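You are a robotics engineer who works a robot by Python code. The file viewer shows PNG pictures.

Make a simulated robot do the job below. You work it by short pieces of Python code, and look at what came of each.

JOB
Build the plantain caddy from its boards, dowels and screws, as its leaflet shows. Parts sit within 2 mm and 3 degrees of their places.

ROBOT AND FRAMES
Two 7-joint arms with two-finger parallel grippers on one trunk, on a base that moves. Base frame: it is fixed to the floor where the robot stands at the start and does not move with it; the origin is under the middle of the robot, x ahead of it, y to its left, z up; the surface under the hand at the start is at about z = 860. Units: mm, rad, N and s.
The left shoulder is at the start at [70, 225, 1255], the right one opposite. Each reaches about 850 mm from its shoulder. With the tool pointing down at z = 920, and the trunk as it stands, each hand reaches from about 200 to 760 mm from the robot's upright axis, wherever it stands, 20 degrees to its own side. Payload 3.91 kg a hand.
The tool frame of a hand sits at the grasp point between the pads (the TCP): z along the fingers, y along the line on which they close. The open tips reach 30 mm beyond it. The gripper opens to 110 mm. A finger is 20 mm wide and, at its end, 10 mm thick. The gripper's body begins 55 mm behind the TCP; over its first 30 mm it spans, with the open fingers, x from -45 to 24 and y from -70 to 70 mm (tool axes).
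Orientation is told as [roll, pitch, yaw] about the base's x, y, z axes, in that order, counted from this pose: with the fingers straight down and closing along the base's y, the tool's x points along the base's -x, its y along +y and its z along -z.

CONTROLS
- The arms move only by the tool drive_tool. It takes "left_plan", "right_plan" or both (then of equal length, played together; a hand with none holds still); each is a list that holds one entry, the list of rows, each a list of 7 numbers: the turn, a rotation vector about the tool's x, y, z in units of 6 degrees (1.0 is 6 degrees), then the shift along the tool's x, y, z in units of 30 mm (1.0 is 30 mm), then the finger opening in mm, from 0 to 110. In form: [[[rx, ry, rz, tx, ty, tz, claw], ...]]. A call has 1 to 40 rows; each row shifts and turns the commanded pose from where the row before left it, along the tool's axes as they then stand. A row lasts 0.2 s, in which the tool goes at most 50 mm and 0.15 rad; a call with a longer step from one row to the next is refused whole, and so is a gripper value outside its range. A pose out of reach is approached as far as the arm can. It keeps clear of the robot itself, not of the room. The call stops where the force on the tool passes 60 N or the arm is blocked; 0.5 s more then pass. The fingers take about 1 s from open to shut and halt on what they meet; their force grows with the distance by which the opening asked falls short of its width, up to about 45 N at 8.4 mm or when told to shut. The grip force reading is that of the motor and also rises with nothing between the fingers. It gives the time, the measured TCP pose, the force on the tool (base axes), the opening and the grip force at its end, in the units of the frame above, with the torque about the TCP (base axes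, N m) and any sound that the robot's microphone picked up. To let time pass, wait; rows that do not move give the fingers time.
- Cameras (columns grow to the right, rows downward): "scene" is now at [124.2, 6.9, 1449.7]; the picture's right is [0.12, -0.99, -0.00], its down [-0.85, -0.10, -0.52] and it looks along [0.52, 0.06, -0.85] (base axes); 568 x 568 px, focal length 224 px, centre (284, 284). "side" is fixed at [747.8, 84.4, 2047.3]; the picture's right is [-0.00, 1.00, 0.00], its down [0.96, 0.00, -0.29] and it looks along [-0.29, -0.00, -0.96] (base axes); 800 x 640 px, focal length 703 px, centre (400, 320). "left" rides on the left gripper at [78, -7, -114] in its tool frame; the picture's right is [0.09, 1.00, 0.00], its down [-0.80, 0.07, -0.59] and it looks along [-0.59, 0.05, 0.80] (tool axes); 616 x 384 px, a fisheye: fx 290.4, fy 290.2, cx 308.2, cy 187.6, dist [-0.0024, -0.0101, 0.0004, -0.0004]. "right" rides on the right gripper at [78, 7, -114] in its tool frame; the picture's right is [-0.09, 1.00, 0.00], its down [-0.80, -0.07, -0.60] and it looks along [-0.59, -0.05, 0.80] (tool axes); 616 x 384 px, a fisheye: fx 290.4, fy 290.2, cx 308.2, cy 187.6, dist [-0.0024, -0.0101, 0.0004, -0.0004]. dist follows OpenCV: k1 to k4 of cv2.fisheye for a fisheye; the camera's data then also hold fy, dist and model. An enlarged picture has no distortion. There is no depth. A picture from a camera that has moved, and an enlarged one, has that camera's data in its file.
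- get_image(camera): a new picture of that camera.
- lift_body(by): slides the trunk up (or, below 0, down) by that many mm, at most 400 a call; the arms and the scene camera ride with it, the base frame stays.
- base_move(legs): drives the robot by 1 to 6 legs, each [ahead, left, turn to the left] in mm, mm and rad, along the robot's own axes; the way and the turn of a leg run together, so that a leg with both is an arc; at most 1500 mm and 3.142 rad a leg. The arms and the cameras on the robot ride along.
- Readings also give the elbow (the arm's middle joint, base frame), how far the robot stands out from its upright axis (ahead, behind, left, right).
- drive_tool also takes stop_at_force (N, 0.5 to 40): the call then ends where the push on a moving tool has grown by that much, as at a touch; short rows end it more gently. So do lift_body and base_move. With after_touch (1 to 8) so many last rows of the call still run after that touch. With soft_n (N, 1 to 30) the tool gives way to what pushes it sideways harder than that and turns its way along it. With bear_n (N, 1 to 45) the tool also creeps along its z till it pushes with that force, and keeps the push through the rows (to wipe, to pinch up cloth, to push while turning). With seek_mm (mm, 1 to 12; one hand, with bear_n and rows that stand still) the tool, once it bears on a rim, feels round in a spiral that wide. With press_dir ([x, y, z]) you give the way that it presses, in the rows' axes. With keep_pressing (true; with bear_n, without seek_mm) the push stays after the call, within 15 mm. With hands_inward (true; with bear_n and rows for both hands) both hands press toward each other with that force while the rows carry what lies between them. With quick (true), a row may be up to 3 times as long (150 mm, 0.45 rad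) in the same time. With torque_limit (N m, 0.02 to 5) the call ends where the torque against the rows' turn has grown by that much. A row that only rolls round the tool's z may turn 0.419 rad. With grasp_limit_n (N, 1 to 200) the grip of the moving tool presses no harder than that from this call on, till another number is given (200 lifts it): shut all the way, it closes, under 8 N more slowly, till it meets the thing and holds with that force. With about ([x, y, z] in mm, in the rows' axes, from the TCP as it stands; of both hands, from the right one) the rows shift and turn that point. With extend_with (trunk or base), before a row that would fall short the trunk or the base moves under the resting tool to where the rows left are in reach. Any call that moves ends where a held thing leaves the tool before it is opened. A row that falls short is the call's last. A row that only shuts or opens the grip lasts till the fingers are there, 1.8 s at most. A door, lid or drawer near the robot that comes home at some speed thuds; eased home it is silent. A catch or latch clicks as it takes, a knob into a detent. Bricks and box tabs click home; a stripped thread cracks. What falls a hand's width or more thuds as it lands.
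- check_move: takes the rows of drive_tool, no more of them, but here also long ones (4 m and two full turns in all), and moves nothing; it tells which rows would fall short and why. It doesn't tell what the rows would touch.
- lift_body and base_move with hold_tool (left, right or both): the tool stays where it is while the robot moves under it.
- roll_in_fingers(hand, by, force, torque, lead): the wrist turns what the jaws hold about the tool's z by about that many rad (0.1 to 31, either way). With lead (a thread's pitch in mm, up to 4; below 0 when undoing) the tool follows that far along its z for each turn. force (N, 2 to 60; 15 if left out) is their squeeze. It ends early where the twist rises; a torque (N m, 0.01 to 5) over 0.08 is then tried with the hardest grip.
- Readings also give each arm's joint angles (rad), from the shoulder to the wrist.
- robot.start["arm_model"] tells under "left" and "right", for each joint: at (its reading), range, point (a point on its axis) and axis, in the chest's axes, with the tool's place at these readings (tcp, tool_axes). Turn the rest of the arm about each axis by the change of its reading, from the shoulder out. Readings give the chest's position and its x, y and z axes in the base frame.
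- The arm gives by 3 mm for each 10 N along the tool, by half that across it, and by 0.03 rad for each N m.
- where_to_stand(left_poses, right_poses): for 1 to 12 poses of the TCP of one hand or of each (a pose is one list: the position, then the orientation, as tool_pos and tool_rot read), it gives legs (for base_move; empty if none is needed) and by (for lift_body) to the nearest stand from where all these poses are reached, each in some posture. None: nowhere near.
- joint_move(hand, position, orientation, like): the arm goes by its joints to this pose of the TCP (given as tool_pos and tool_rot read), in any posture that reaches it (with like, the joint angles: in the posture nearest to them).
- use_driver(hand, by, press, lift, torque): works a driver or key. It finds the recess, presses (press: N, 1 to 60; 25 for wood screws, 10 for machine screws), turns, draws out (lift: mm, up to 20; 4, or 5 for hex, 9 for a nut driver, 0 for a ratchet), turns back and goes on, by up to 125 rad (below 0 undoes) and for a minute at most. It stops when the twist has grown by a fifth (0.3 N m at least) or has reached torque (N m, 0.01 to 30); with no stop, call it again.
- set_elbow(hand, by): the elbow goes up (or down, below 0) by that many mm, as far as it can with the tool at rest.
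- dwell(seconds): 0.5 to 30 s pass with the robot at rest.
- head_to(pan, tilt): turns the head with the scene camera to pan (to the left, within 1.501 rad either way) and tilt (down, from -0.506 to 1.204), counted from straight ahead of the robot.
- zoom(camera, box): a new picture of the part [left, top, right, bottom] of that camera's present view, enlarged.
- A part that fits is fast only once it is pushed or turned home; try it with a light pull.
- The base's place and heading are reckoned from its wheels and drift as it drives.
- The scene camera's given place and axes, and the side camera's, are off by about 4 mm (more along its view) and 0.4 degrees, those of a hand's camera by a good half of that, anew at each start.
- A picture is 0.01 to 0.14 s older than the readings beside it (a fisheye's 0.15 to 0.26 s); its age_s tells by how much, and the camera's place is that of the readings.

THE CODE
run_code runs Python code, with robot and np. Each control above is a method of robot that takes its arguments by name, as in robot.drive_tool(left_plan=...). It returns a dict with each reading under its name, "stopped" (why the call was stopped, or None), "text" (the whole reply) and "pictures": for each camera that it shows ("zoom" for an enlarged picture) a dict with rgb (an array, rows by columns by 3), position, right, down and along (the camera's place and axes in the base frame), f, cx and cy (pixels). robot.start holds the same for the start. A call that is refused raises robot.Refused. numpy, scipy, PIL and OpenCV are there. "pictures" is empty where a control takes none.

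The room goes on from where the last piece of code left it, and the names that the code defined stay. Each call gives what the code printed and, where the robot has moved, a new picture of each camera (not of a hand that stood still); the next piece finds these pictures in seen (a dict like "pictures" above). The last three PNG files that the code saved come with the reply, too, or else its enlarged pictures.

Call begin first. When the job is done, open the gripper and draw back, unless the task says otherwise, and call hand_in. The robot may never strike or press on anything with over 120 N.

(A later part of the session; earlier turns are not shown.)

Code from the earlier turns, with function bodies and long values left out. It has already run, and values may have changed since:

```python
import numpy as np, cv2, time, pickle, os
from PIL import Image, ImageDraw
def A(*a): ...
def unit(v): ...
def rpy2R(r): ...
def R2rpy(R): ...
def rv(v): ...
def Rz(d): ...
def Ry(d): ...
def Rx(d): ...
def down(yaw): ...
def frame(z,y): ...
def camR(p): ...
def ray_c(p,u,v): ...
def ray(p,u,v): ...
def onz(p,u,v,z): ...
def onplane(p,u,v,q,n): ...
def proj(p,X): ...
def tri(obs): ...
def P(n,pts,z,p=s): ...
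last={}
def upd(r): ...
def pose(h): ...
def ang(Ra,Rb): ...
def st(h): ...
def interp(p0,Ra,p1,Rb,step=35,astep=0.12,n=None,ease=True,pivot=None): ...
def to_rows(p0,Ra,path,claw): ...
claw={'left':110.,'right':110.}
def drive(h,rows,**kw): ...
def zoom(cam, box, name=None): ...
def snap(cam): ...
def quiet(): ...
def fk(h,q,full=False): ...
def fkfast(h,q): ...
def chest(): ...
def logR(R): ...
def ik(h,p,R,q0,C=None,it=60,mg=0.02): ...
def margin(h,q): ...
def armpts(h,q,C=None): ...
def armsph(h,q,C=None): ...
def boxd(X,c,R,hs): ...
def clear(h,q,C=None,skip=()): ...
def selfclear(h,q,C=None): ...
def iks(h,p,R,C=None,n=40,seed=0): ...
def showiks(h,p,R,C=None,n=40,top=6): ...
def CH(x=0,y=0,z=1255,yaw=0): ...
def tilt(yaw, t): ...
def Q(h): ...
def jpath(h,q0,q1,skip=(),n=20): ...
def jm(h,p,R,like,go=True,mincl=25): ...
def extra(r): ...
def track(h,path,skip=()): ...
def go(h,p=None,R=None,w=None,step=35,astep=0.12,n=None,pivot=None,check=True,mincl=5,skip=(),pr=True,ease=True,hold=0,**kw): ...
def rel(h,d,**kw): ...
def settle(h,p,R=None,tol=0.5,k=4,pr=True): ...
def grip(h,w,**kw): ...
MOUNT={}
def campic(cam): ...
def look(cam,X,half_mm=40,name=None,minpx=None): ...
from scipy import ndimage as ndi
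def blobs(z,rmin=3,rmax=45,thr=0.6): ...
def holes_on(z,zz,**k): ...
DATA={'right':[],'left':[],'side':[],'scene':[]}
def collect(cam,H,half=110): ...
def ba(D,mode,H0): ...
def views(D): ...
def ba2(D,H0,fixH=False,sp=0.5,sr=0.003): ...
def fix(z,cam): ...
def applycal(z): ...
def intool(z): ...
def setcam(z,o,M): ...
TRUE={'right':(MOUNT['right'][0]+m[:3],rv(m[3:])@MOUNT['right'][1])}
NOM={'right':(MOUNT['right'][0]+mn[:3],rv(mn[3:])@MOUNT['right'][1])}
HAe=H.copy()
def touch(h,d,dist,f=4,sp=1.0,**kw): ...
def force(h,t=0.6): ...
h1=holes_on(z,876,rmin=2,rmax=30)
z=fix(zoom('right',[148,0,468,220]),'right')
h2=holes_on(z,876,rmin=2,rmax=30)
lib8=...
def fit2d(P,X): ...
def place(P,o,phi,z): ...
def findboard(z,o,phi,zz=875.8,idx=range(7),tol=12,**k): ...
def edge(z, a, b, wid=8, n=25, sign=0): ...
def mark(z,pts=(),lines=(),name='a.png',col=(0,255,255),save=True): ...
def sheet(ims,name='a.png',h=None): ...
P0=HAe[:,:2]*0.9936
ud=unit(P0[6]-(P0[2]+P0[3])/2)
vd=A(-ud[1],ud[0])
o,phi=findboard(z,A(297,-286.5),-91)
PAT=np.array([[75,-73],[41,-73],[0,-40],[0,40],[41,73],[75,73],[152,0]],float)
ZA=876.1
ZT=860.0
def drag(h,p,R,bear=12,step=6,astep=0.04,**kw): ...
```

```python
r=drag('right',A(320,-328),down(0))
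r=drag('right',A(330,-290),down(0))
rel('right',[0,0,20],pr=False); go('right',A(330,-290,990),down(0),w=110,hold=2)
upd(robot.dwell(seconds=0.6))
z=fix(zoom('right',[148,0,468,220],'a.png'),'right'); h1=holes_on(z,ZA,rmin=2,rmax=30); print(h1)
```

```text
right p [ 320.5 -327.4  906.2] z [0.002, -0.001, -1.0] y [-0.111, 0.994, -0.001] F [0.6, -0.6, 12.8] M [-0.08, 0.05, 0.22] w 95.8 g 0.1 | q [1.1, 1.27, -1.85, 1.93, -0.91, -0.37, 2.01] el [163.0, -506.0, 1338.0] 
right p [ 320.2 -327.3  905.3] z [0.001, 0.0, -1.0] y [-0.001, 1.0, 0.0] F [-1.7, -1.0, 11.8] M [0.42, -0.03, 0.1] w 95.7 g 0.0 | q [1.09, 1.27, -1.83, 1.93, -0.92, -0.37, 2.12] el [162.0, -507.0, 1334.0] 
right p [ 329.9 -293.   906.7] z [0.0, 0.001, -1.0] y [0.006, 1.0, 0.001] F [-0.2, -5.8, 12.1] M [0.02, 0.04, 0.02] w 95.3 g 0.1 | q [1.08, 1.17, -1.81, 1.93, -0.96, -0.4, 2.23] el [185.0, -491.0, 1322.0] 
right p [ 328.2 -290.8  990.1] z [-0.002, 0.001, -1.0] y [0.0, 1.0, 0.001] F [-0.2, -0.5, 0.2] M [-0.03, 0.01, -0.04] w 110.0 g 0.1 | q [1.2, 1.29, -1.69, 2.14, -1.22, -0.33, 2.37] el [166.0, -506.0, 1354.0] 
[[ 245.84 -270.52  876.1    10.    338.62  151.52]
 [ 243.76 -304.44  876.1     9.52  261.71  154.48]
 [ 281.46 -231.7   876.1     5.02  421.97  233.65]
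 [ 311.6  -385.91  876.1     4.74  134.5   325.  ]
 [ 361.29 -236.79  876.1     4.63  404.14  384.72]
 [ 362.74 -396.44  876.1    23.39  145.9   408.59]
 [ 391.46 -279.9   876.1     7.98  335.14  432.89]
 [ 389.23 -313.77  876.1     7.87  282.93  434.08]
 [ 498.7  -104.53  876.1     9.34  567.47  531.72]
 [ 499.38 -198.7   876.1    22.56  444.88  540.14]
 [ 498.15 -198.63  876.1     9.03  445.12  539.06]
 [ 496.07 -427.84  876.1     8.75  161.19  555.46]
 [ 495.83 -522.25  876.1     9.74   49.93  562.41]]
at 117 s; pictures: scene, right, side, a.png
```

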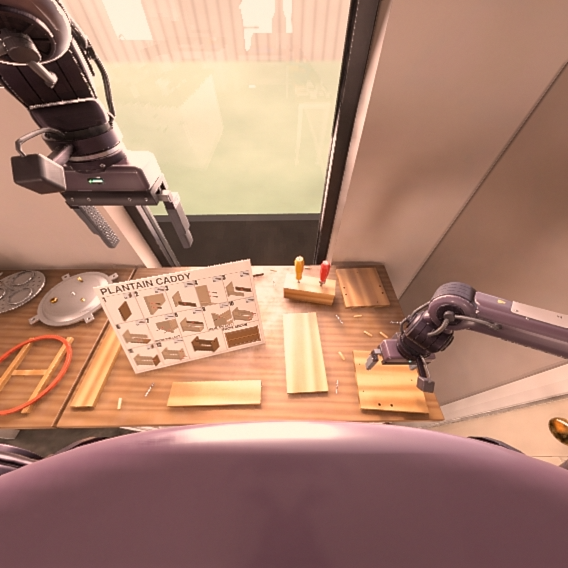

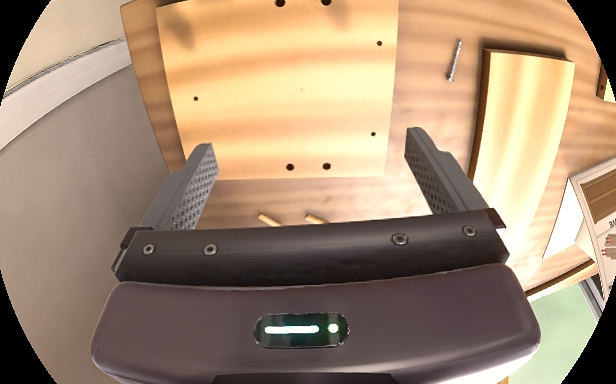

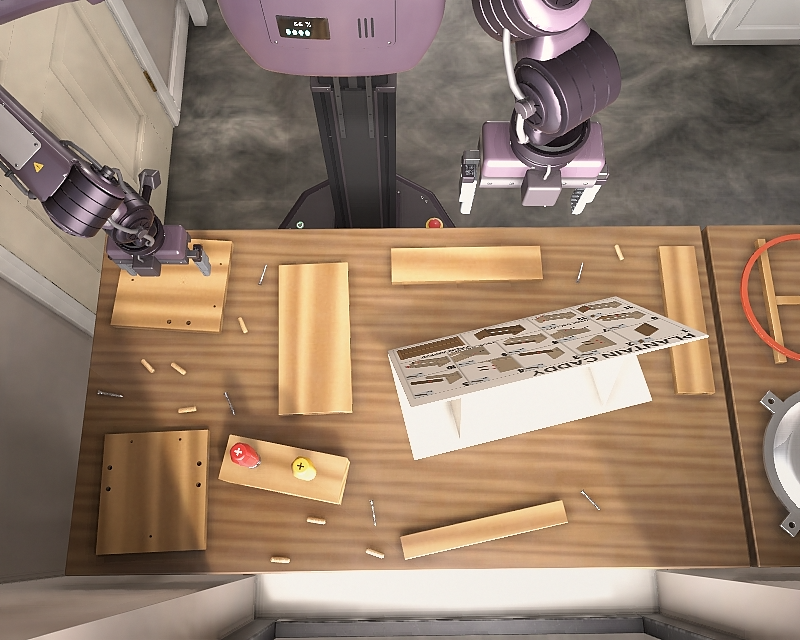

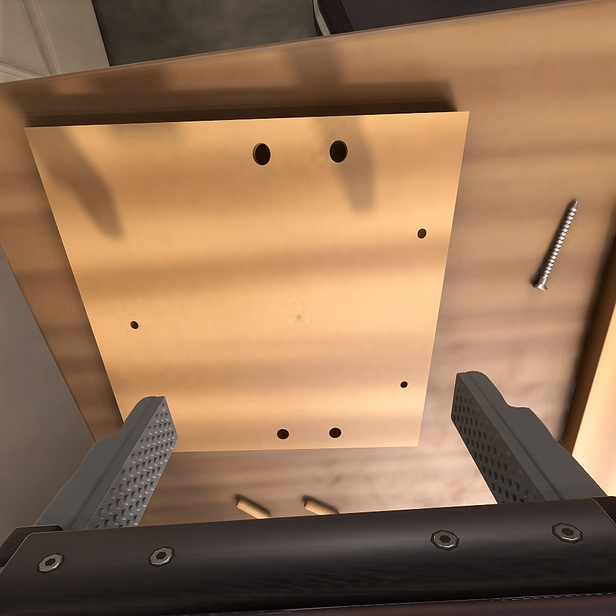

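```python
o,phi=findboard(z,A(321.4,-234.2),-93.7,ZA)
def arc_push(h,o,phi,c_uv,n_uv,cor_uv,dphi,yaw0,zt=894.5,gap=6,zup=935):
    # c_uv: finger centre at contact; n_uv: outward normal; turn about cor_uv by dphi
    c=place(A(*c_uv),o,phi,zt)[0]; n=Rz(phi)@A(*n_uv,0); cor=place(A(*cor_uv),o,phi,zt)[0]
    s=c+n*gap
    go(h,A(s[0],s[1],zup),down(yaw0),w=0,pr=False); go(h,s,down(yaw0),step=15,stop_at_force=8)
    if last['stopped']: return
    N=int(abs(dphi)/2)+1
    path=[(c,down(yaw0))]+[(cor+Rz(dphi*k/N)@(c-cor),down(yaw0+dphi*k/N)) for k in range(1,N+1)]
    p0,Ra=pose(h); drive(h,to_rows(p0,Ra,path,0),stop_at_force=12); st(h)
    rel(h,Rz(dphi)@n*5,pr=False); rel(h,[0,0,45],pr=False)
arc_push('right',o,phi,(155,96),(0,1),(15,0),-45,phi+180)
go('right',A(290,-290,1000),down(20),w=110,hold=2)
upd(robot.dwell(seconds=0.6))
z=fix(zoom('right',[148,0,468,220],'a.png'),'right'); h1=holes_on(z,ZA,rmin=2,rmax=30); print(h1)
```

```text
board [ 321.33 -234.26] -93.68 err 0.13 [0, 1, 2, 3, 4, 5, 6]
right p [ 412.9 -395.9  893.3] z [-0.001, 0.002, -1.0] y [-0.998, 0.06, 0.001] F [-0.2, 0.1, 0.3] M [0.0, -0.02, -0.01] w 0.0 g 31.2 | q [1.22, 1.14, -1.88, 1.53, -0.92, -0.13, 0.44] el [203.0, -487.0, 1333.0] 
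right p [ 280.3 -413.4  895.6] z [0.003, -0.002, -1.0] y [-0.66, 0.751, -0.003] F [0.6, -0.6, 0.8] M [0.02, 0.03, 0.0] w 0.0 g 30.9 | q [1.02, 1.5, -1.86, 1.9, -0.76, -0.28, 1.13] el [100.0, -523.0, 1362.0] 
right p [ 291.2 -290.1  999.7] z [0.003, -0.004, -1.0] y [-0.337, 0.941, -0.005] F [0.8, -0.4, 0.5] M [0.0, 0.03, -0.02] w 109.7 g 0.0 | q [1.17, 1.38, -1.7, 2.27, -1.21, -0.39, 2.05] el [144.0, -515.0, 1362.0] 
[[ 212.54 -344.38  876.1     5.44  239.48  132.78]
 [ 204.42 -238.59  876.1     9.79  461.64  183.47]
 [ 225.87 -212.14  876.1     9.65  488.98  247.54]
 [ 277.45 -201.15  876.1     4.98  461.79  346.57]
 [ 317.75 -330.69  876.1     8.29  234.5   356.  ]
 [ 339.31 -304.26  876.1     7.79  270.3   397.19]
 [ 339.56 -251.55  876.1     4.29  348.36  415.89]
 [ 382.53 -363.43  876.1     4.22  172.5   432.29]
 [ 341.44 -137.74  876.1     5.14  501.56  454.33]
 [ 353.43 -121.15  876.1     6.13  513.45  472.17]
 [ 396.74  -45.76  876.1    10.47  567.66  531.8 ]
 [ 431.52 -137.54  876.1    23.7   445.04  540.13]
 [ 430.44 -137.79  876.1     8.96  445.36  539.2 ]
 [ 512.33 -364.77  876.1     9.28  161.24  555.5 ]
 [ 547.01 -458.91  876.1    10.3    49.93  562.41]]
at 133 s; pictures: scene, right, side, a.png
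```

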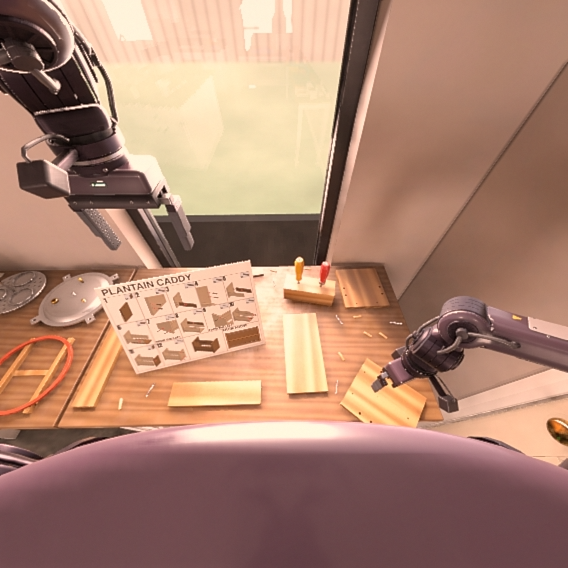

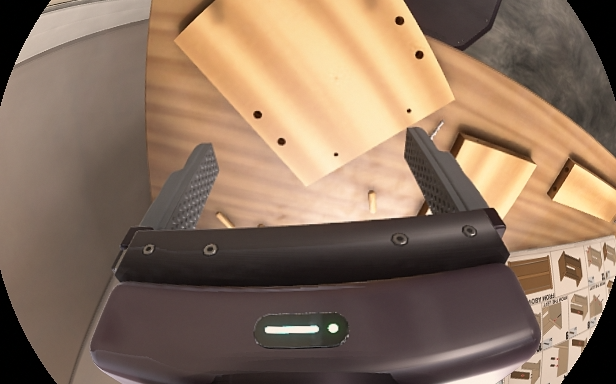

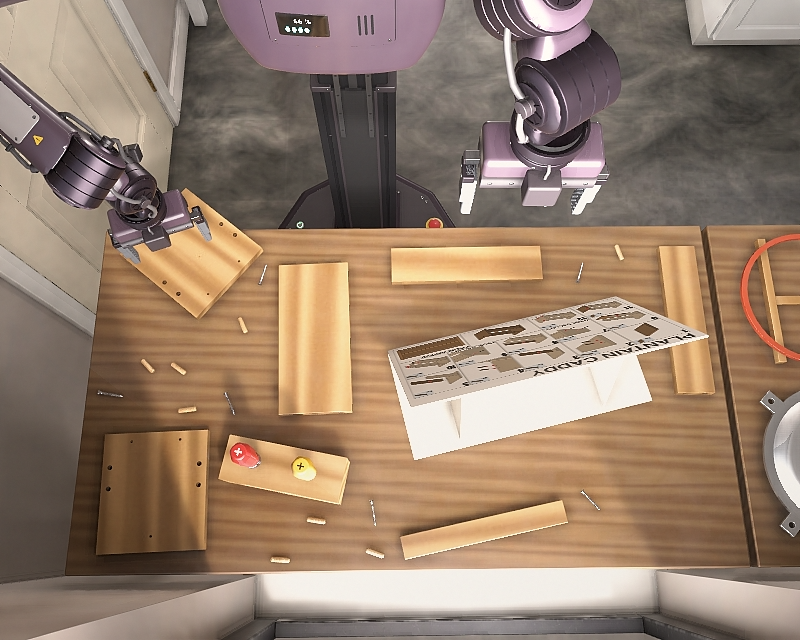

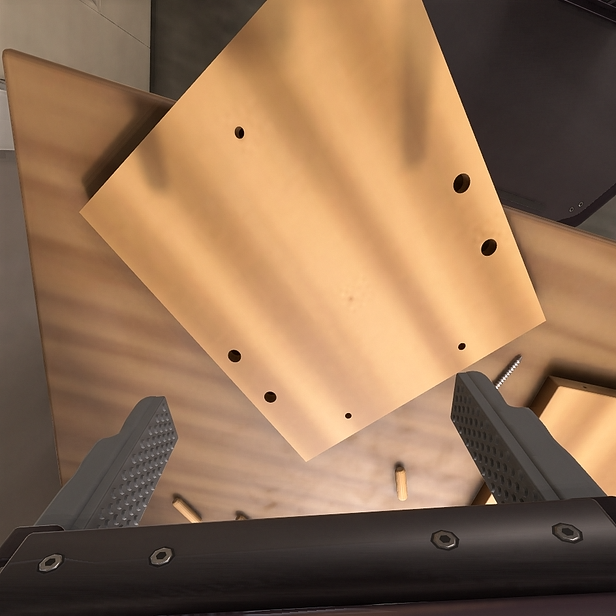

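```python
o,phi=findboard(z,A(308.5,-226.3),-129,ZA)
arc_push('right',o,phi,(6,-96),(0,-1),(135,0),-56,phi+180)
go('right',A(310,-320,1000),down(0),w=110,hold=2)
upd(robot.dwell(seconds=0.6))
z=fix(zoom('right',[148,0,468,220],'a.png'),'right'); h1=holes_on(z,ZA,rmin=2,rmax=30); print(h1)
```

```text
board [ 308.44 -226.39] -129.1 err 0.08 [0, 1, 2, 3, 4, 5, 6]
right p [ 225.5 -167.2  893.8] z [0.0, -0.001, -1.0] y [-0.775, 0.633, -0.001] F [-0.8, 0.4, 0.2] M [0.01, 0.01, -0.01] w 0.0 g 24.3 | q [0.94, 0.88, -1.89, 2.12, -1.0, -0.75, 1.76] el [234.0, -443.0, 1263.0] 
right p [ 362.  -245.   894.1] z [0.002, 0.003, -1.0] y [0.083, 0.997, 0.003] F [-0.3, 1.4, 1.4] M [0.05, 0.01, 0.0] w 0.0 g 24.6 | q [0.98, 0.99, -1.66, 1.81, -1.04, -0.44, 2.37] el [222.0, -464.0, 1291.0] 
right p [ 310.4 -318.2  998.1] z [0.0, 0.006, -1.0] y [0.003, 1.0, 0.006] F [-0.1, -0.8, -0.9] M [-0.01, -0.03, 0.0] w 110.1 g 0.0 | q [1.06, 1.43, -1.55, 2.18, -1.2, -0.33, 2.27] el [124.0, -519.0, 1364.0] 
[[ 220.05 -364.47  876.1     5.52  189.47  144.16]
 [ 284.45 -280.31  876.1     8.84  374.69  276.87]
 [ 318.   -274.86  876.1     8.38  383.89  337.31]
 [ 307.64 -424.08  876.1     8.68  128.91  343.43]
 [ 363.58 -300.88  876.1     4.72  342.67  409.6 ]
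 [ 376.18 -379.57  876.1     4.44  227.74  435.54]
 [ 494.13 -122.68  876.1     9.61  567.64  531.81]
 [ 493.1  -221.53  876.1     9.16  445.26  539.11]
 [ 489.94 -460.8   876.1     9.01  161.4   555.52]
 [ 489.13 -558.89  876.1    10.3    50.01  562.35]]
at 149 s; pictures: scene, right, side, a.png
```

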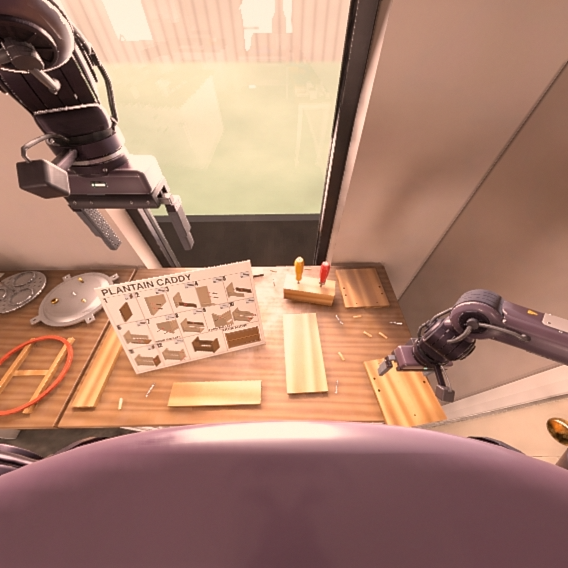

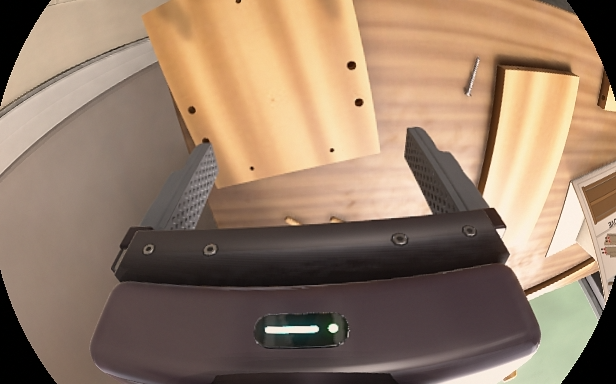

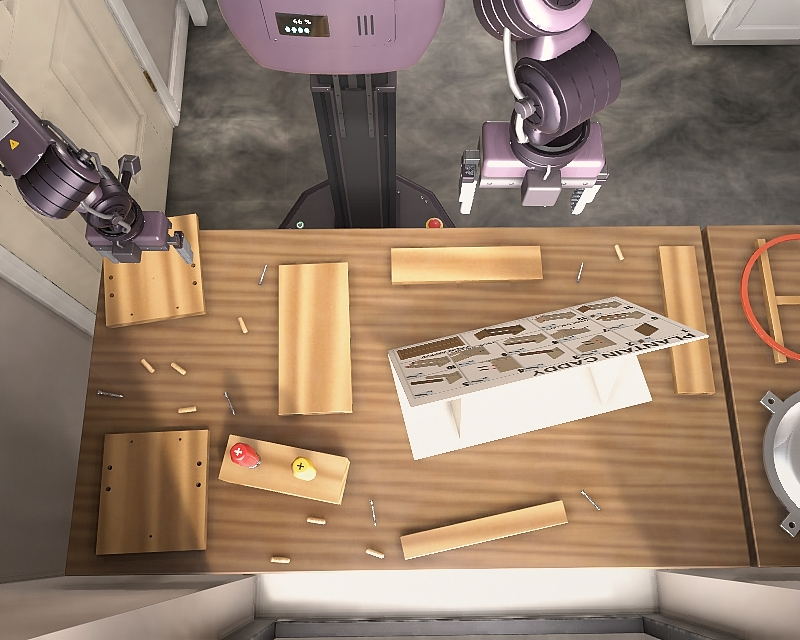

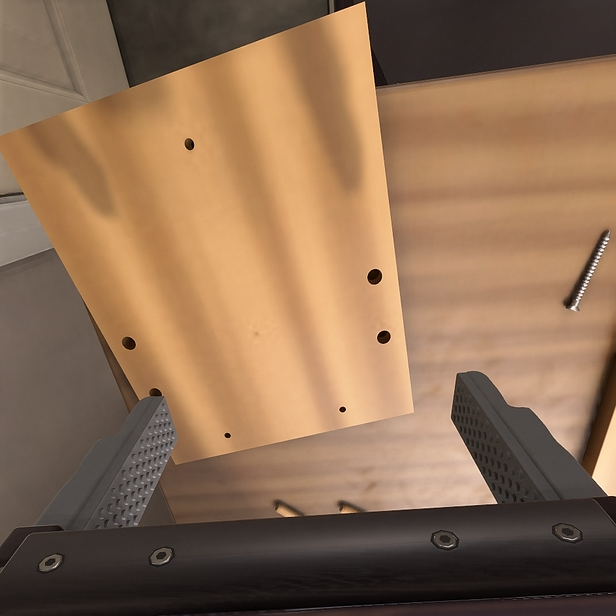

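```python
o,phi=findboard(z,A(369.9,-340.2),-170.8,ZA)
def flat_push(h,c,n,dist,yaw,w=80,zt=894.5,gap=8,zup=940,sp=4.5,dirn=None):
    # c: point on the edge (xy), n: outward normal; two spread fingers side on
    n=unit(np.r_[n[:2],0]); c=np.r_[np.array(c)[:2],zt]+n*10; s=c+n*gap; d=-n if dirn is None else unit(np.r_[dirn[:2],0])
    go(h,A(s[0],s[1],zup),down(yaw),w=w,pr=False); go(h,s,down(yaw),step=15,stop_at_force=8,pr=False)
    if last['stopped']: st(h); return
    go(h,c,down(yaw),n=2,check=False,pr=False)
    go(h,c+d*dist,down(yaw),step=sp,stop_at_force=12,ease=False)
    rel(h,n*5,pr=False); rel(h,[0,0,45],pr=False)
c=place(A(76,85.3),o,phi,0)[0]; n=Rz(phi)@A(0,1,0); print(c,n)
flat_push('right',c,n,80,phi+270,dirn=A(0.05,1))
go('right',A(300,-275,1000),down(10),w=110,hold=2)
upd(robot.dwell(seconds=0.6))
z=fix(zoom('right',[148,0,468,220]),'right'); o,phi=findboard(z,o+A(4,80),phi,ZA,tol=18)
HA=place(PAT,o,phi,ZA); print(HA)
for R in (tilt(-80,40),tilt(-60,40),tilt(-80,60),tilt(-80,90)):
    _=showiks('left',A(300,-230,1000),R,top=2); print()
quiet()
```

```text
board [ 370.02 -340.27] -170.84 err 0.21 [0, 1, 2, 3, 5, 6]
[ 308.57 -436.58    0.  ] [ 0.16 -0.99  0.  ]
right p [ 313.6 -364.9  896. ] z [0.005, -0.004, -1.0] y [-0.987, -0.162, -0.004] F [0.0, -1.6, -0.3] M [-0.03, 0.05, 0.04] w 80.1 g 0.0 | q [0.95, 1.34, -1.74, 1.87, -0.84, -0.35, 0.25] el [141.0, -514.0, 1340.0] 
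right p [ 300.5 -273.2  998.6] z [-0.0, 0.002, -1.0] y [-0.18, 0.984, 0.002] F [0.6, 0.3, -0.2] M [-0.02, -0.04, 0.0] w 110.1 g 0.1 | q [1.06, 1.31, -1.56, 2.24, -1.26, -0.4, 2.26] el [156.0, -510.0, 1346.0] 
board [ 361.68 -259.9 ] -170.85 err 0.14 [0, 1, 2, 3, 4, 5, 6]
[[ 276.02 -199.76  876.1 ]
 [ 309.59 -194.35  876.1 ]
 [ 355.32 -220.41  876.1 ]
 [ 368.04 -299.4   876.1 ]
 [ 332.8  -338.49  876.1 ]
 [ 299.24 -343.9   876.1 ]
 [ 211.61 -284.07  876.1 ]]
  q [0.17, -0.03, -0.98, 1.66, -0.7, -0.98, 0.36] mg 0.38 el [132.0, 201.0, 1102.0] (151, 'table18') 43
  q [0.69, 0.1, -1.43, 1.65, -0.71, -0.7, 0.99] mg 0.50 el [262.0, 235.0, 1165.0] (151, 'table18') 37

  q [0.98, 0.01, -1.78, 1.7, -0.54, -0.87, 1.6] mg 0.41 el [317.0, 210.0, 1225.0] (151, 'table18') 36
  q [0.78, 0.07, -1.62, 1.7, -0.49, -0.94, 1.32] mg 0.47 el [280.0, 225.0, 1181.0] (151, 'table18') 34

  q [0.13, 0.14, -1.03, 1.69, -0.47, -0.5, 0.22] mg 0.54 el [118.0, 251.0, 1100.0] (104, 'table18') 62
  q [0.71, 0.26, -1.66, 1.71, -0.14, -0.38, 0.78] mg 0.66 el [261.0, 284.0, 1171.0] (104, 'table18') 47

  q [0.36, 0.26, -1.46, 1.47, 0.06, 0.29, 0.41] mg 0.67 el [176.0, 285.0, 1120.0] (36, 'table18') 84
  q [0.01, 0.12, -0.92, 1.45, -0.49, 0.22, -0.03] mg 0.52 el [84.0, 244.0, 1096.0] (36, 'table18') 84
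at 166 s; pictures: scene, right, side, q.png
```

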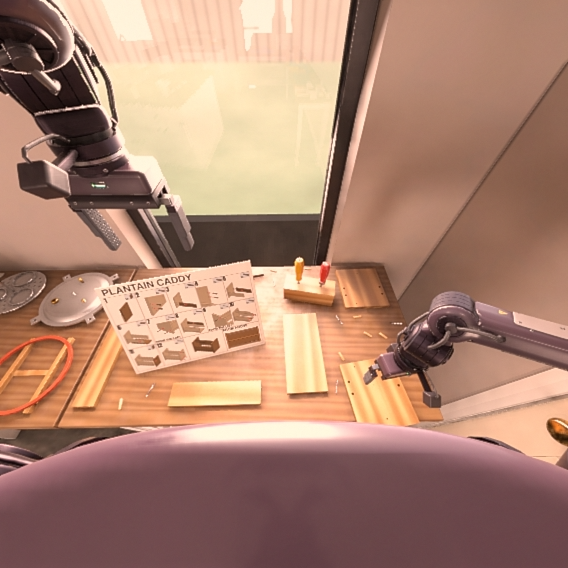

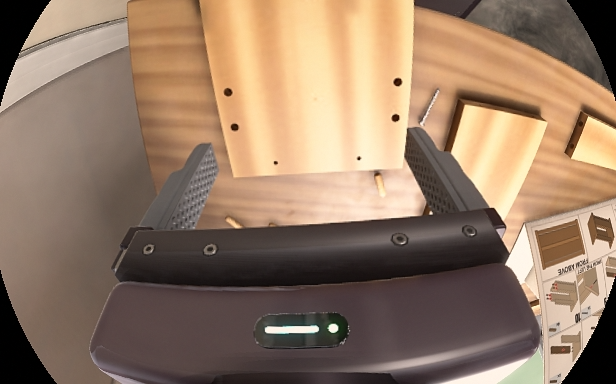

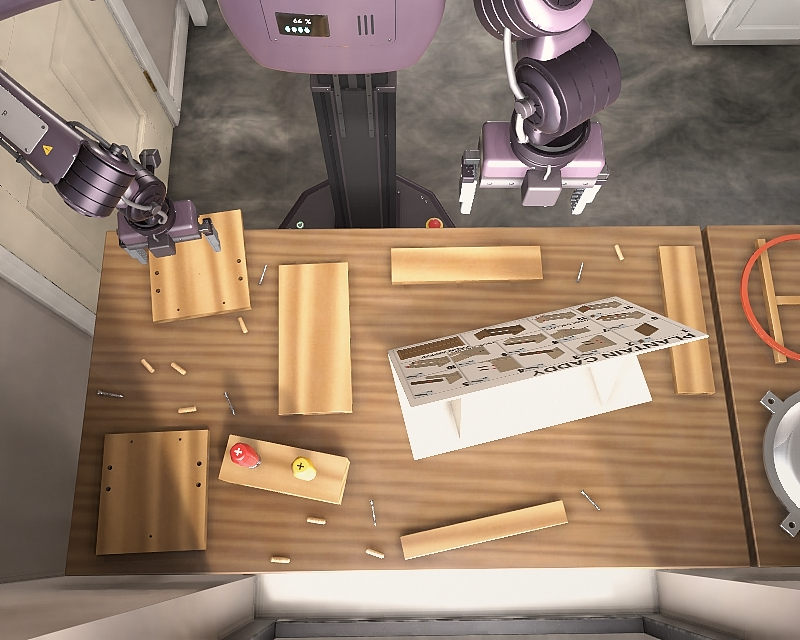

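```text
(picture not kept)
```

```python
go('right',A(440,-330,1010),down(0),hold=1)
q=jm('left',A(330,60,1150),tilt(-70,45),[1.6,0.5,-2.0,2.0,-0.6,-0.2,1.8],go=False)
q=jm('left',A(320,-20,1080),tilt(-70,45),[1.2,0.5,-1.9,2.0,-0.6,-0.5,1.6],go=False)
_=showiks('left',A(320,-20,1080),tilt(-70,45))
upd(robot.dwell(seconds=0.5))
zd=look('right',A(480,-280,864),75,'a.png')
```

```text
right p [ 438.2 -332.3 1010.8] z [0.0, 0.002, -1.0] y [0.001, 1.0, 0.002] F [0.6, -0.5, 0.9] M [0.0, 0.02, 0.01] w 110.1 g 0.0 | q [1.2, 1.13, -1.49, 1.74, -1.34, -0.19, 2.14] el [205.0, -487.0, 1341.0] 
jm True [0.33, 1.02, -0.5, 2.49, -1.12, -0.27, 1.29] {'cl': (196, 'leaf15'), 'sc': 43, 'lo': [327.0, 25.0, 1150.0], 'hi': [397.0, 219.0, 1382.0]}
jm True [1.32, 0.87, -1.91, 2.34, -0.39, -0.48, 1.35] {'cl': (130, 'leaf15'), 'sc': 31, 'lo': [320.0, -20.0, 1080.0], 'hi': [426.0, 219.0, 1382.0]}
  q [0.05, 0.52, -0.54, 2.29, -1.17, -0.71, 0.92] mg 0.22 el [100.0, 364.0, 1130.0] (186, 'leaf15') 31
  q [0.24, 0.7, -0.75, 2.31, -0.99, -0.64, 1.01] mg 0.20 el [139.0, 406.0, 1166.0] (186, 'leaf15') 31
  q [0.51, 0.84, -1.05, 2.32, -0.81, -0.57, 1.11] mg 0.19 el [182.0, 435.0, 1212.0] (186, 'leaf15') 31
  q [1.5, 0.81, -2.1, 2.34, -0.29, -0.46, 1.41] mg 0.17 el [288.0, 429.0, 1369.0] (186, 'leaf15') 31
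  q [1.74, 0.67, -2.36, 2.35, -0.11, -0.45, 1.51] mg 0.17 el [312.0, 399.0, 1421.0] (186, 'leaf15') 31
  q [-0.09, 0.27, -0.34, 2.27, -1.39, -0.82, 0.82] mg 0.08 el [61.0, 299.0, 1103.0] (186, 'leaf15') 24
at 168 s; pictures: scene, right, side, a.png
```

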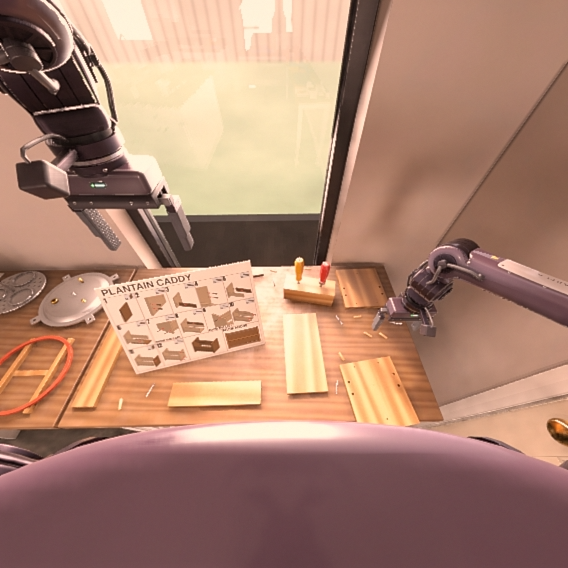

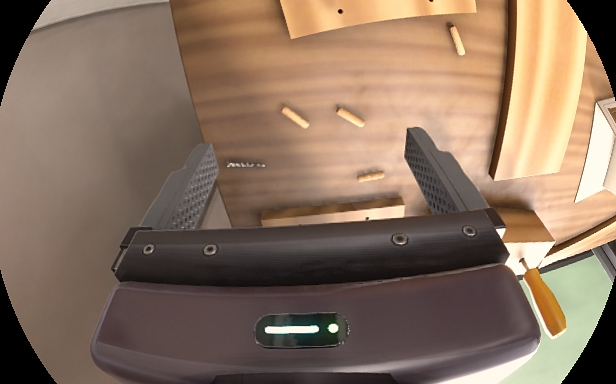

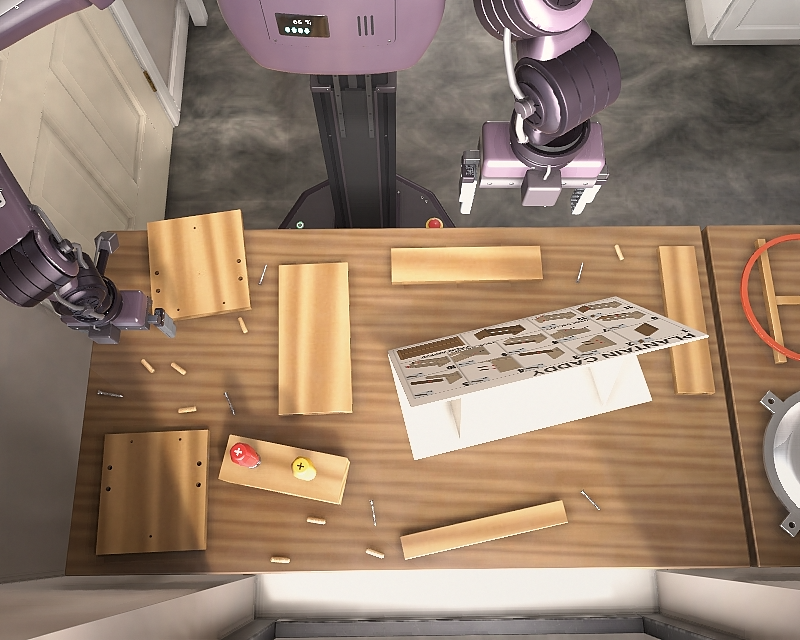

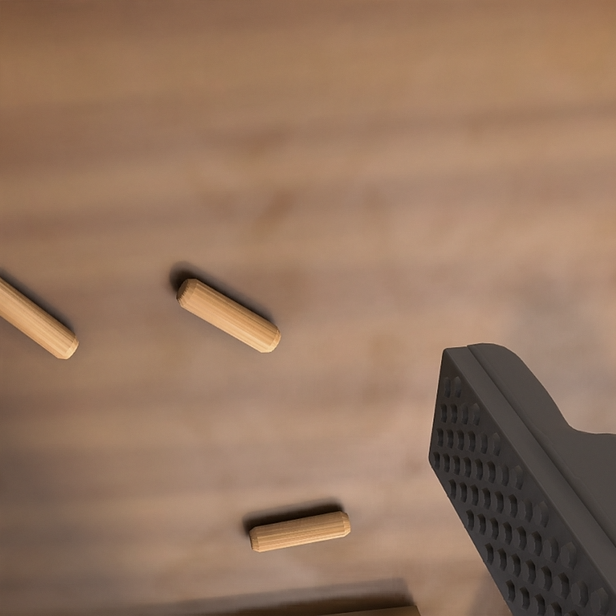

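```python
r=jm('left',A(345,-30,1070),tilt(-65,45),[1.32,0.87,-1.91,2.34,-.39,-.48,1.35])
rel('right',[0,-60,60],pr=False)
HA=place(PAT,o,phi,ZA)
def collectL():
    upd(robot.dwell(seconds=0.6))
    zz=fix(zoom('left',[148,0,468,220]),'left'); hs=holes_on(zz,ZA,rmin=2,rmax=30); rgb=zz.pop('rgb'); n=0
    for i,X in enumerate(HA):
        if len(hs)==0: break
        d=np.linalg.norm(hs[:,:2]-X[:2],axis=1); j=d.argmin()
        if d[j]<9: DATA['left'].append((i,zz,hs[j,4],hs[j,5],hs[j,3],last['clock'])); n+=1
    return n,rgb
ims=[]
for p,R in [(A(330,-150,1000),tilt(-70,35)),(A(310,-190,990),tilt(-70,22)),(A(300,-200,960),tilt(-80,30)),(A(300,-190,1000),tilt(-80,25)@Rz(50)),(A(300,-200,990),tilt(-80,30)@Rz(100))]:
    try: go('left',p,R,hold=1)
    except RuntimeError as e: print(e); continue
    n,im=collectL(); print(n); ims.append(im)
sheet(ims,h=300)
```

```text
jm True [1.3, 0.8, -1.9, 2.27, -0.38, -0.53, 1.4] {'cl': (120, 'leaf15'), 'sc': 46, 'lo': [345.0, -30.0, 1070.0], 'hi': [436.0, 218.0, 1382.0]}
left p [ 344.4  -29.3 1070.5] z [0.296, -0.641, -0.708] y [0.906, 0.423, -0.004] F [0.1, 0.2, -1.2] M [-0.01, -0.02, 0.0] w 109.9 g 0.1 | q [1.25, 0.82, -1.84, 2.28, -0.4, -0.55, 1.39] el [274.0, 430.0, 1316.0] 
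left p [ 330.6 -149.8  998.7] z [0.2, -0.54, -0.817] y [0.938, 0.346, 0.001] F [0.4, 0.6, -0.3] M [-0.01, 0.0, -0.04] w 109.9 g 0.1 | q [1.14, 0.25, -1.81, 1.85, -0.63, -0.62, 1.55] el [337.0, 284.0, 1269.0] 
6
left p [ 309.9 -191.1  989. ] z [0.126, -0.347, -0.929] y [0.941, 0.338, 0.002] F [0.1, 0.4, 0.2] M [-0.01, -0.03, 0.02] w 109.9 g 0.0 | q [1.12, -0.06, -1.72, 1.6, -1.05, -0.59, 1.8] el [337.0, 187.0, 1264.0] 
7
left p [ 301.2 -198.6  961. ] z [0.087, -0.492, -0.866] y [0.984, 0.177, -0.002] F [0.4, 0.4, 0.5] M [-0.04, 0.02, 0.03] w 109.9 g 0.1 | q [1.1, 0.03, -1.84, 1.63, -0.71, -0.52, 1.49] el [335.0, 211.0, 1253.0] 
7
left p [ 299.4 -191.  1000.2] z [0.074, -0.418, -0.905] y [0.75, -0.575, 0.327] F [-0.3, 0.2, -0.4] M [-0.02, 0.01, -0.01] w 109.9 g 0.1 | q [1.4, -0.09, -1.96, 1.71, -0.79, -0.37, 0.96] el [362.0, 181.0, 1339.0] 
7
left p [ 300.2 -199.   989.5] z [0.088, -0.489, -0.868] y [-0.02, -0.872, 0.489] F [-0.1, 0.8, -0.1] M [0.0, 0.0, 0.0] w 109.9 g 0.1 | q [1.54, -0.16, -2.14, 1.73, -0.53, -0.33, 0.18] el [361.0, 162.0, 1372.0] 
6
at 186 s; pictures: scene, right, left, side, a.png
```

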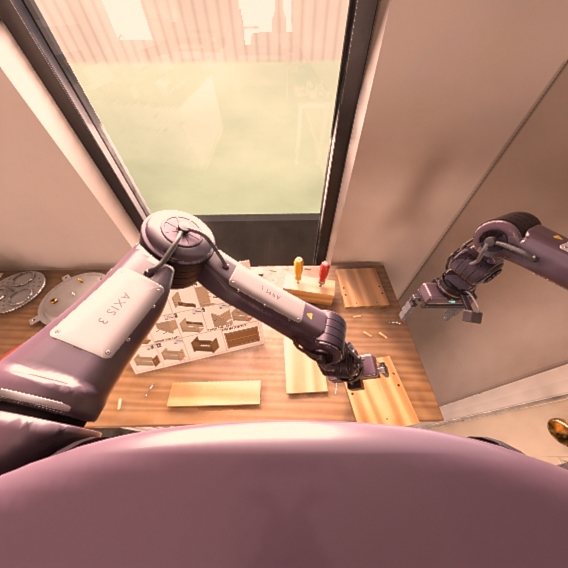

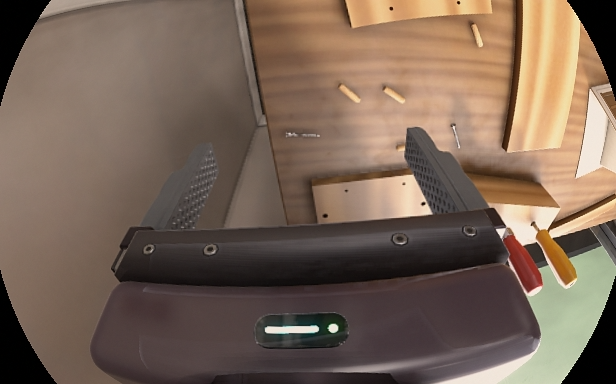

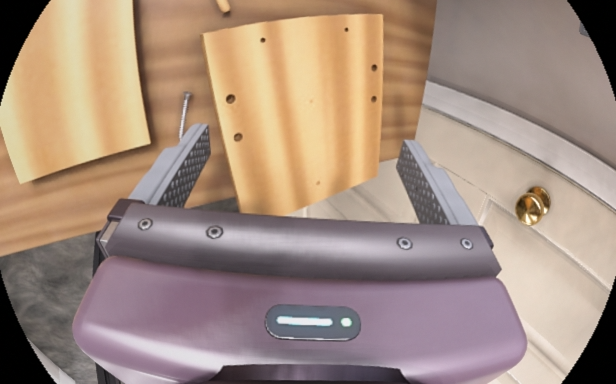

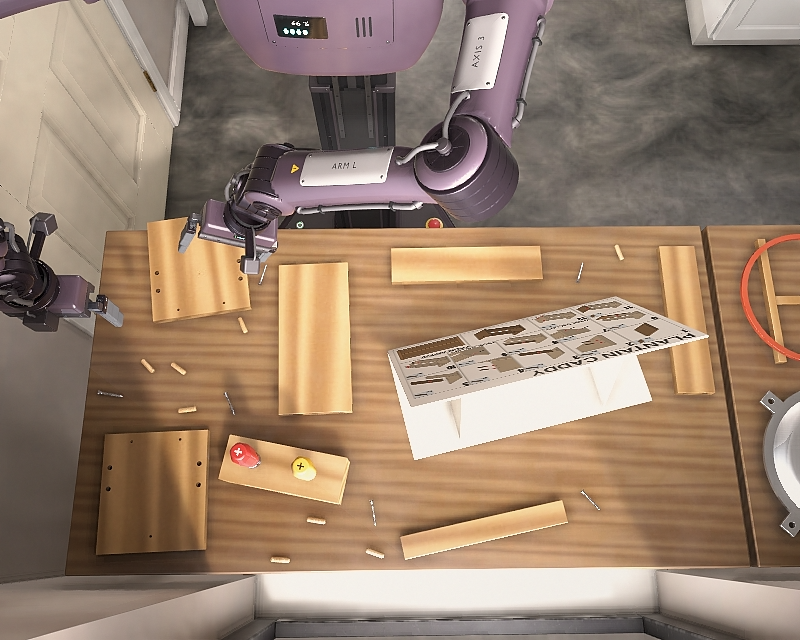

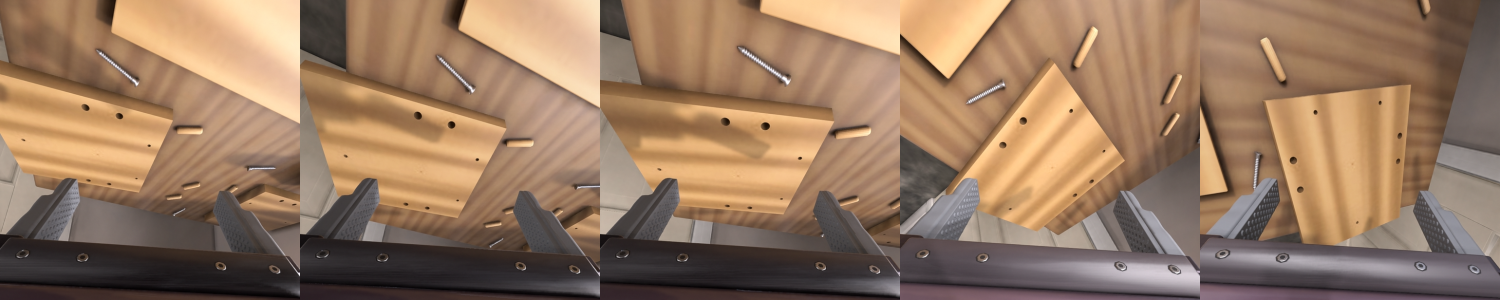

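```python
for p,R in [(A(295,-200,980),tilt(-80,45)@Rz(145)),(A(290,-190,970),tilt(-80,55)@Rz(180)),(A(300,-210,950),tilt(-60,45)@Rz(180)),(A(300,-200,980),tilt(-70,45)@Rz(220)),(A(290,-150,1000),tilt(-75,50)@Rz(185)),(A(290,-190,960),tilt(-80,65)@Rz(180))]:
    try: go('left',p,R,hold=1,pr=False)
    except RuntimeError as e: print(e); continue
    n,im=collectL(); print(n)
st('left')
mL,mnL,HL,Rt,Rc=ba2(DATA['left'],HA,fixH=True); print(HL-HA)
TRUE['left']=(MOUNT['left'][0]+mL[:3],rv(mL[3:])@MOUNT['left'][1]); NOM['left']=(MOUNT['left'][0]+mnL[:3],rv(mnL[3:])@MOUNT['left'][1])
grip('left',20); upd(robot.dwell(seconds=0.6)); p,R=pose('left'); zf=look('left',p+R@A(0,0,15),35)
c=intool(zf); w=last['left_gripper_width']/2; print(w)
_=mark(c,pts=[A(10,s*(w+k),zz) for s in(-1,1) for k,zz in [(0.8,30),(10.5,2),(14.5,2),(0.8,-20),(14.5,-20)]],name='a.png')
```

```text
7
7
5
7
7
4
left p [ 288.9 -188.3  961.5] z [0.16, -0.892, -0.422] y [-0.984, -0.176, -0.001] F [-0.4, 0.8, 0.0] M [0.0, -0.02, 0.03] w 109.9 g 0.1 | q [1.02, 0.24, -2.22, 1.7, 0.38, -0.26, -2.14] el [315.0, 280.0, 1230.0] 
img rms 0.04566975513335855 
true mount [  76.99   -5.8  -116.41] [-0.15 -0.12  0.01] 
nominal [  77.61   -6.96 -113.43] [-0.07 -0.22 -0.01]
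tool noise [0.5  0.65 0.49 1.75 0.76 1.19] cam noise [0.66 0.43 0.47 1.34 1.   0.72]
[[ 276.13 -199.79  876.07]
 [ 309.75 -194.34  876.04]
 [ 355.43 -220.44  876.15]
 [ 368.1  -299.36  876.14]
 [ 332.98 -338.46  876.11]
 [ 299.4  -343.97  876.08]
 [ 211.77 -284.02  876.2 ]]
[[ 0.11 -0.03 -0.03]
 [ 0.16  0.01 -0.06]
 [ 0.11 -0.02  0.05]
 [ 0.06  0.04  0.04]
 [ 0.18  0.04  0.01]
 [ 0.16 -0.07 -0.02]
 [ 0.16  0.05  0.1 ]]
9.85
at 202 s; pictures: scene, left, side, a.png
```

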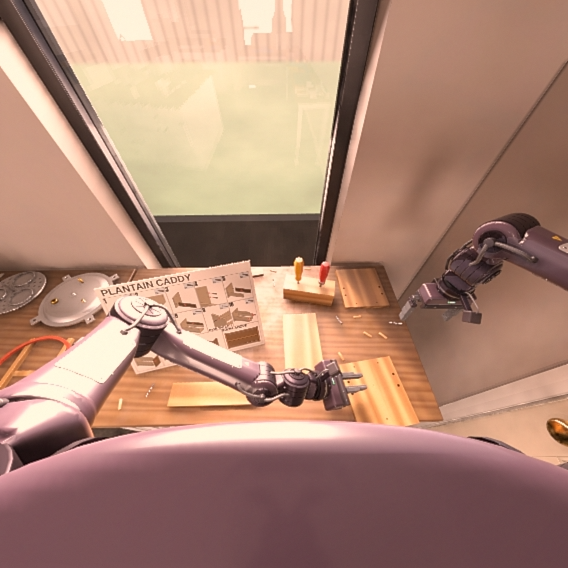

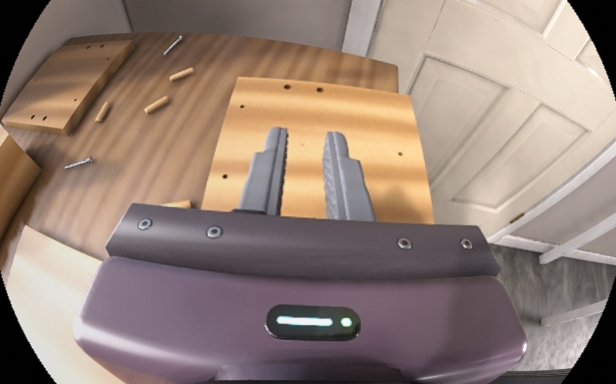

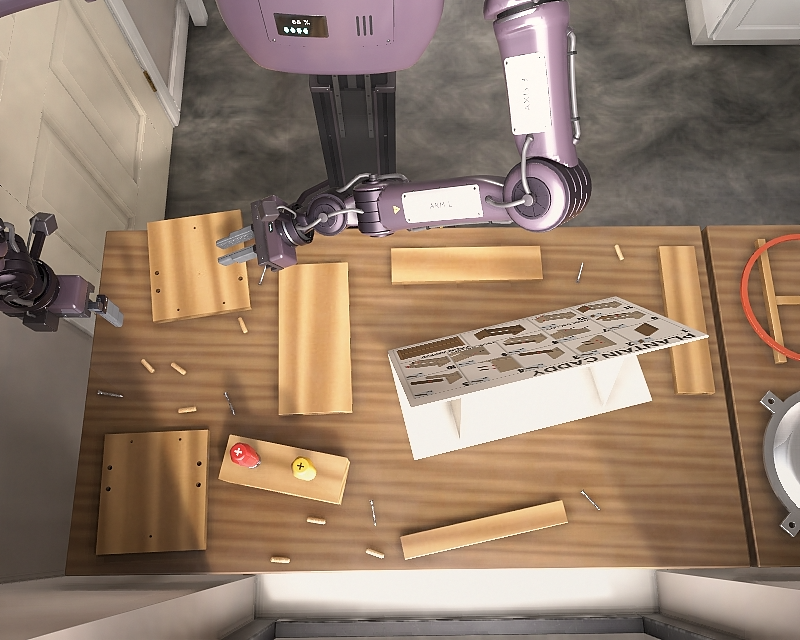

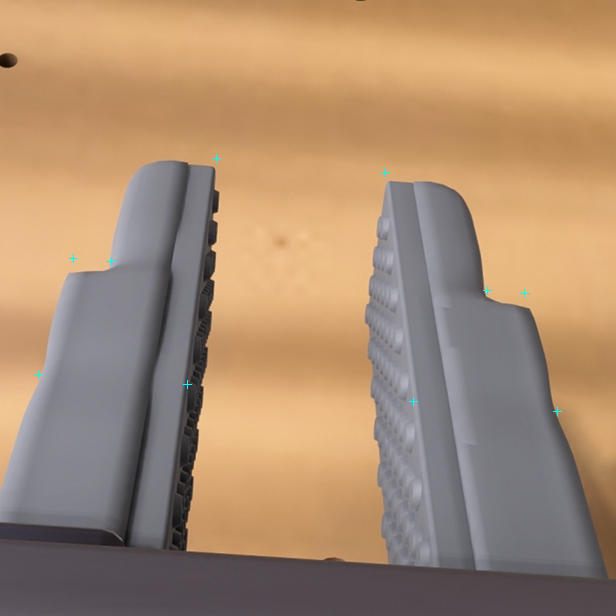

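```python
TRUE['left']=(TRUE['left'][0]-0.5*TRUE['left'][1][:,1],TRUE['left'][1]); TRUE['right']=(TRUE['right'][0]+0.4*TRUE['right'][1][:,1],TRUE['right'][1])
lib9 = r'''
from scipy.optimize import minimize
def ring(c,d,prof,n=24):
    d=unit(d); a=unit(np.cross(d,[0.3,0.5,0.81]) ); b=np.cross(d,a); t=np.linspace(0,2*np.pi,n,endpoint=False)
    return np.vstack([c+d*s+r*(np.cos(t)[:,None]*a+np.sin(t)[:,None]*b) for s,r in prof])
DOW=[(-15,2.9),(-13.2,4),(13.2,4),(15,2.9)]
def hullpts(z,X,n=90):
    P=proj(z,X).astype(np.float32); Hh=cv2.convexHull(P)[:,0,:].astype(float); Hh=np.vstack([Hh,Hh[:1]])
    seg=np.diff(Hh,axis=0); L=np.linalg.norm(seg,axis=1); s=np.r_[0,np.cumsum(L)]; t=np.linspace(0,s[-1],n,endpoint=False)
    i=np.clip(np.searchsorted(s,t,side='right')-1,0,len(L)-1); pts=Hh[i]+seg[i]*((t-s[i])/np.maximum(L[i],1e-9))[:,None]
    nn=np.c_[seg[i,1],-seg[i,0]]/np.maximum(L[i],1e-9)[:,None]
    if ((pts-pts.mean(0))*nn).sum()<0: nn=-nn
    return pts,nn
def samp(im,P): return ndi.map_coordinates(im,[P[:,1]-.5,P[:,0]-.5],order=1,mode='nearest')
def silfit(pics,model,x0,scale,sig=(4,2,1),chan=None,mask=None,cap=25,signed=True,grid=None):
    x=np.array(x0,float); scale=np.array(scale,float)
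    for k,sg in enumerate(sig):
        ims=[cv2.GaussianBlur((chan(z['rgb'].astype(np.float32)) if chan else z['rgb'][...,0].astype(np.float32)),(0,0),sg) for z in pics]
        def sc(y):
            tot=0; X=model(x+y*scale)
            for j,(z,im) in enumerate(zip(pics,ims)):
                P,N=hullpts(z,X); e=max(1.5,sg); g=samp(im,P-N*e)-samp(im,P+N*e)
                if not signed: g=np.abs(g)
                g=np.tanh(g/cap)
                if mask is not None and mask[j] is not None: g=g*samp(mask[j],P)
                tot+=g.mean()
            return -tot/len(pics)
        if k==0 and grid is not None:
            y0=min(grid,key=sc); x=x+np.array(y0)*scale
        s=minimize(sc,np.zeros(len(x)),method='Nelder-Mead',options=dict(initial_simplex=np.vstack([np.zeros(len(x)),np.eye(len(x))*sg/4]),xatol=0.01,fatol=1e-4,maxfev=500))
        x=x+s.x*scale
    return x,-s.fun
def outline(z,X):
    P,_=hullpts(z,X,60); return [(P[i],P[(i+1)%60]) for i in range(0,60,2)]
def crop(im,z,X,m=40,size=300):
    P=proj(z,X); c=(P.min(0)+P.max(0))/2; h=(P.max(0)-P.min(0)).max()/2+m
    M=np.array([[size/2/h,0,size/2-c[0]*size/2/h],[0,size/2/h,size/2-c[1]*size/2/h]])
    return cv2.warpAffine(im,M,(size,size),flags=cv2.INTER_LINEAR)
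def hd(a): return A(np.cos(np.radians(a)),np.sin(np.radians(a)),0)
def finddowel(z,xy,a,rng=6):
    mod=lambda x: ring(A(x[0],x[1],ZT+4),hd(x[2]),DOW)
    g=[A(i,j,k) for i in np.arange(-rng,rng+.1,1.5) for j in np.arange(-rng,rng+.1,1.5) for k in (-3,0,3)]
    x,s=silfit([z],mod,[xy[0],xy[1],a],[1,1,3],grid=g)
    return x,s,crop(mark(z,lines=outline(z,mod(x)),save=False),z,mod(x))
'''
open('lib9.py','w').write(lib9); exec(lib9)
go('left',A(285,-110,990),tilt(-80,65)@Rz(180),w=110,pr=False)
ims=[]; DW={}
for k,(a,b) in {'D4':((184,290),(275,342)),'D5':((251,540),(350,522))}.items():
    a=onz(zd,*a,864); b=onz(zd,*b,864); an=np.degrees(np.arctan2(*(b-a)[1::-1])); x,s,im=finddowel(zd,(a+b)/2,an,2); DW[k]=x; print(k,x,s); ims.append(im)
sheet(ims)
def pickR(h_,al): return tilt(h_,al)@Rz(180)
print('pick'); _=showiks('right',A(455,-285,895),pickR(38,42),top=3)
for h_ in (40,70,99):
    print('ins',h_); _=showiks('right',A(325,-355,925),tilt(h_,48),top=3)
```

```text
D4 [ 470.82 -293.17   53.56] 0.8893259763717651
D5 [ 542.59 -271.38   97.52] 0.863589882850647
pick
  q [0.79, 1.21, -1.71, 1.66, -0.02, -0.02, -2.04] mg 0.86 el [156.0, -499.0, 1305.0] (49, 'table19') 238
  q [0.45, 1.2, -1.27, 1.65, -0.15, -0.02, -2.15] mg 0.86 el [130.0, -498.0, 1283.0] (49, 'table19') 238
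  q [-0.01, 1.06, -0.63, 1.64, -0.38, -0.07, -2.36] mg 0.64 el [85.0, -481.0, 1237.0] (49, 'table19') 234
ins 40
  q [0.37, 1.56, -1.6, 1.84, 0.33, 0.23, 0.96] mg 0.67 el [78.0, -525.0, 1372.0] (57, 'table18') 278
  q [0.84, 1.56, -2.08, 1.84, 0.34, 0.23, 0.96] mg 0.49 el [80.0, -525.0, 1372.0] (57, 'table18') 278
  q [-0.66, 0.46, 0.54, 1.76, -1.07, -0.04, 0.15] mg 0.40 el [-78.0, -368.0, 1175.0] (57, 'table18') 156
ins 70
  q [-0.23, 1.45, -0.67, 1.64, -0.35, 0.61, 0.44] mg 0.87 el [74.0, -522.0, 1344.0] (63, 'table18') 302
  q [0.29, 1.49, -1.26, 1.65, -0.23, 0.62, 0.51] mg 0.86 el [88.0, -523.0, 1355.0] (63, 'table18') 301
  q [0.49, 1.5, -1.47, 1.65, -0.2, 0.62, 0.53] mg 0.86 el [91.0, -523.0, 1358.0] (63, 'table18') 301
ins 99
  q [1.03, 1.29, -1.86, 1.41, -0.78, 0.81, -0.03] mg 0.69 el [155.0, -508.0, 1336.0] (66, 'table18') 291
  q [0.67, 1.27, -1.37, 1.36, -1.0, 0.73, -0.18] mg 0.47 el [140.0, -506.0, 1312.0] (66, 'table18') 289
  q [0.3, 1.17, -0.79, 1.28, -1.28, 0.56, -0.35] mg 0.18 el [122.0, -495.0, 1273.0] (66, 'table18') 279
at 204 s; pictures: scene, left, side, a.png
```

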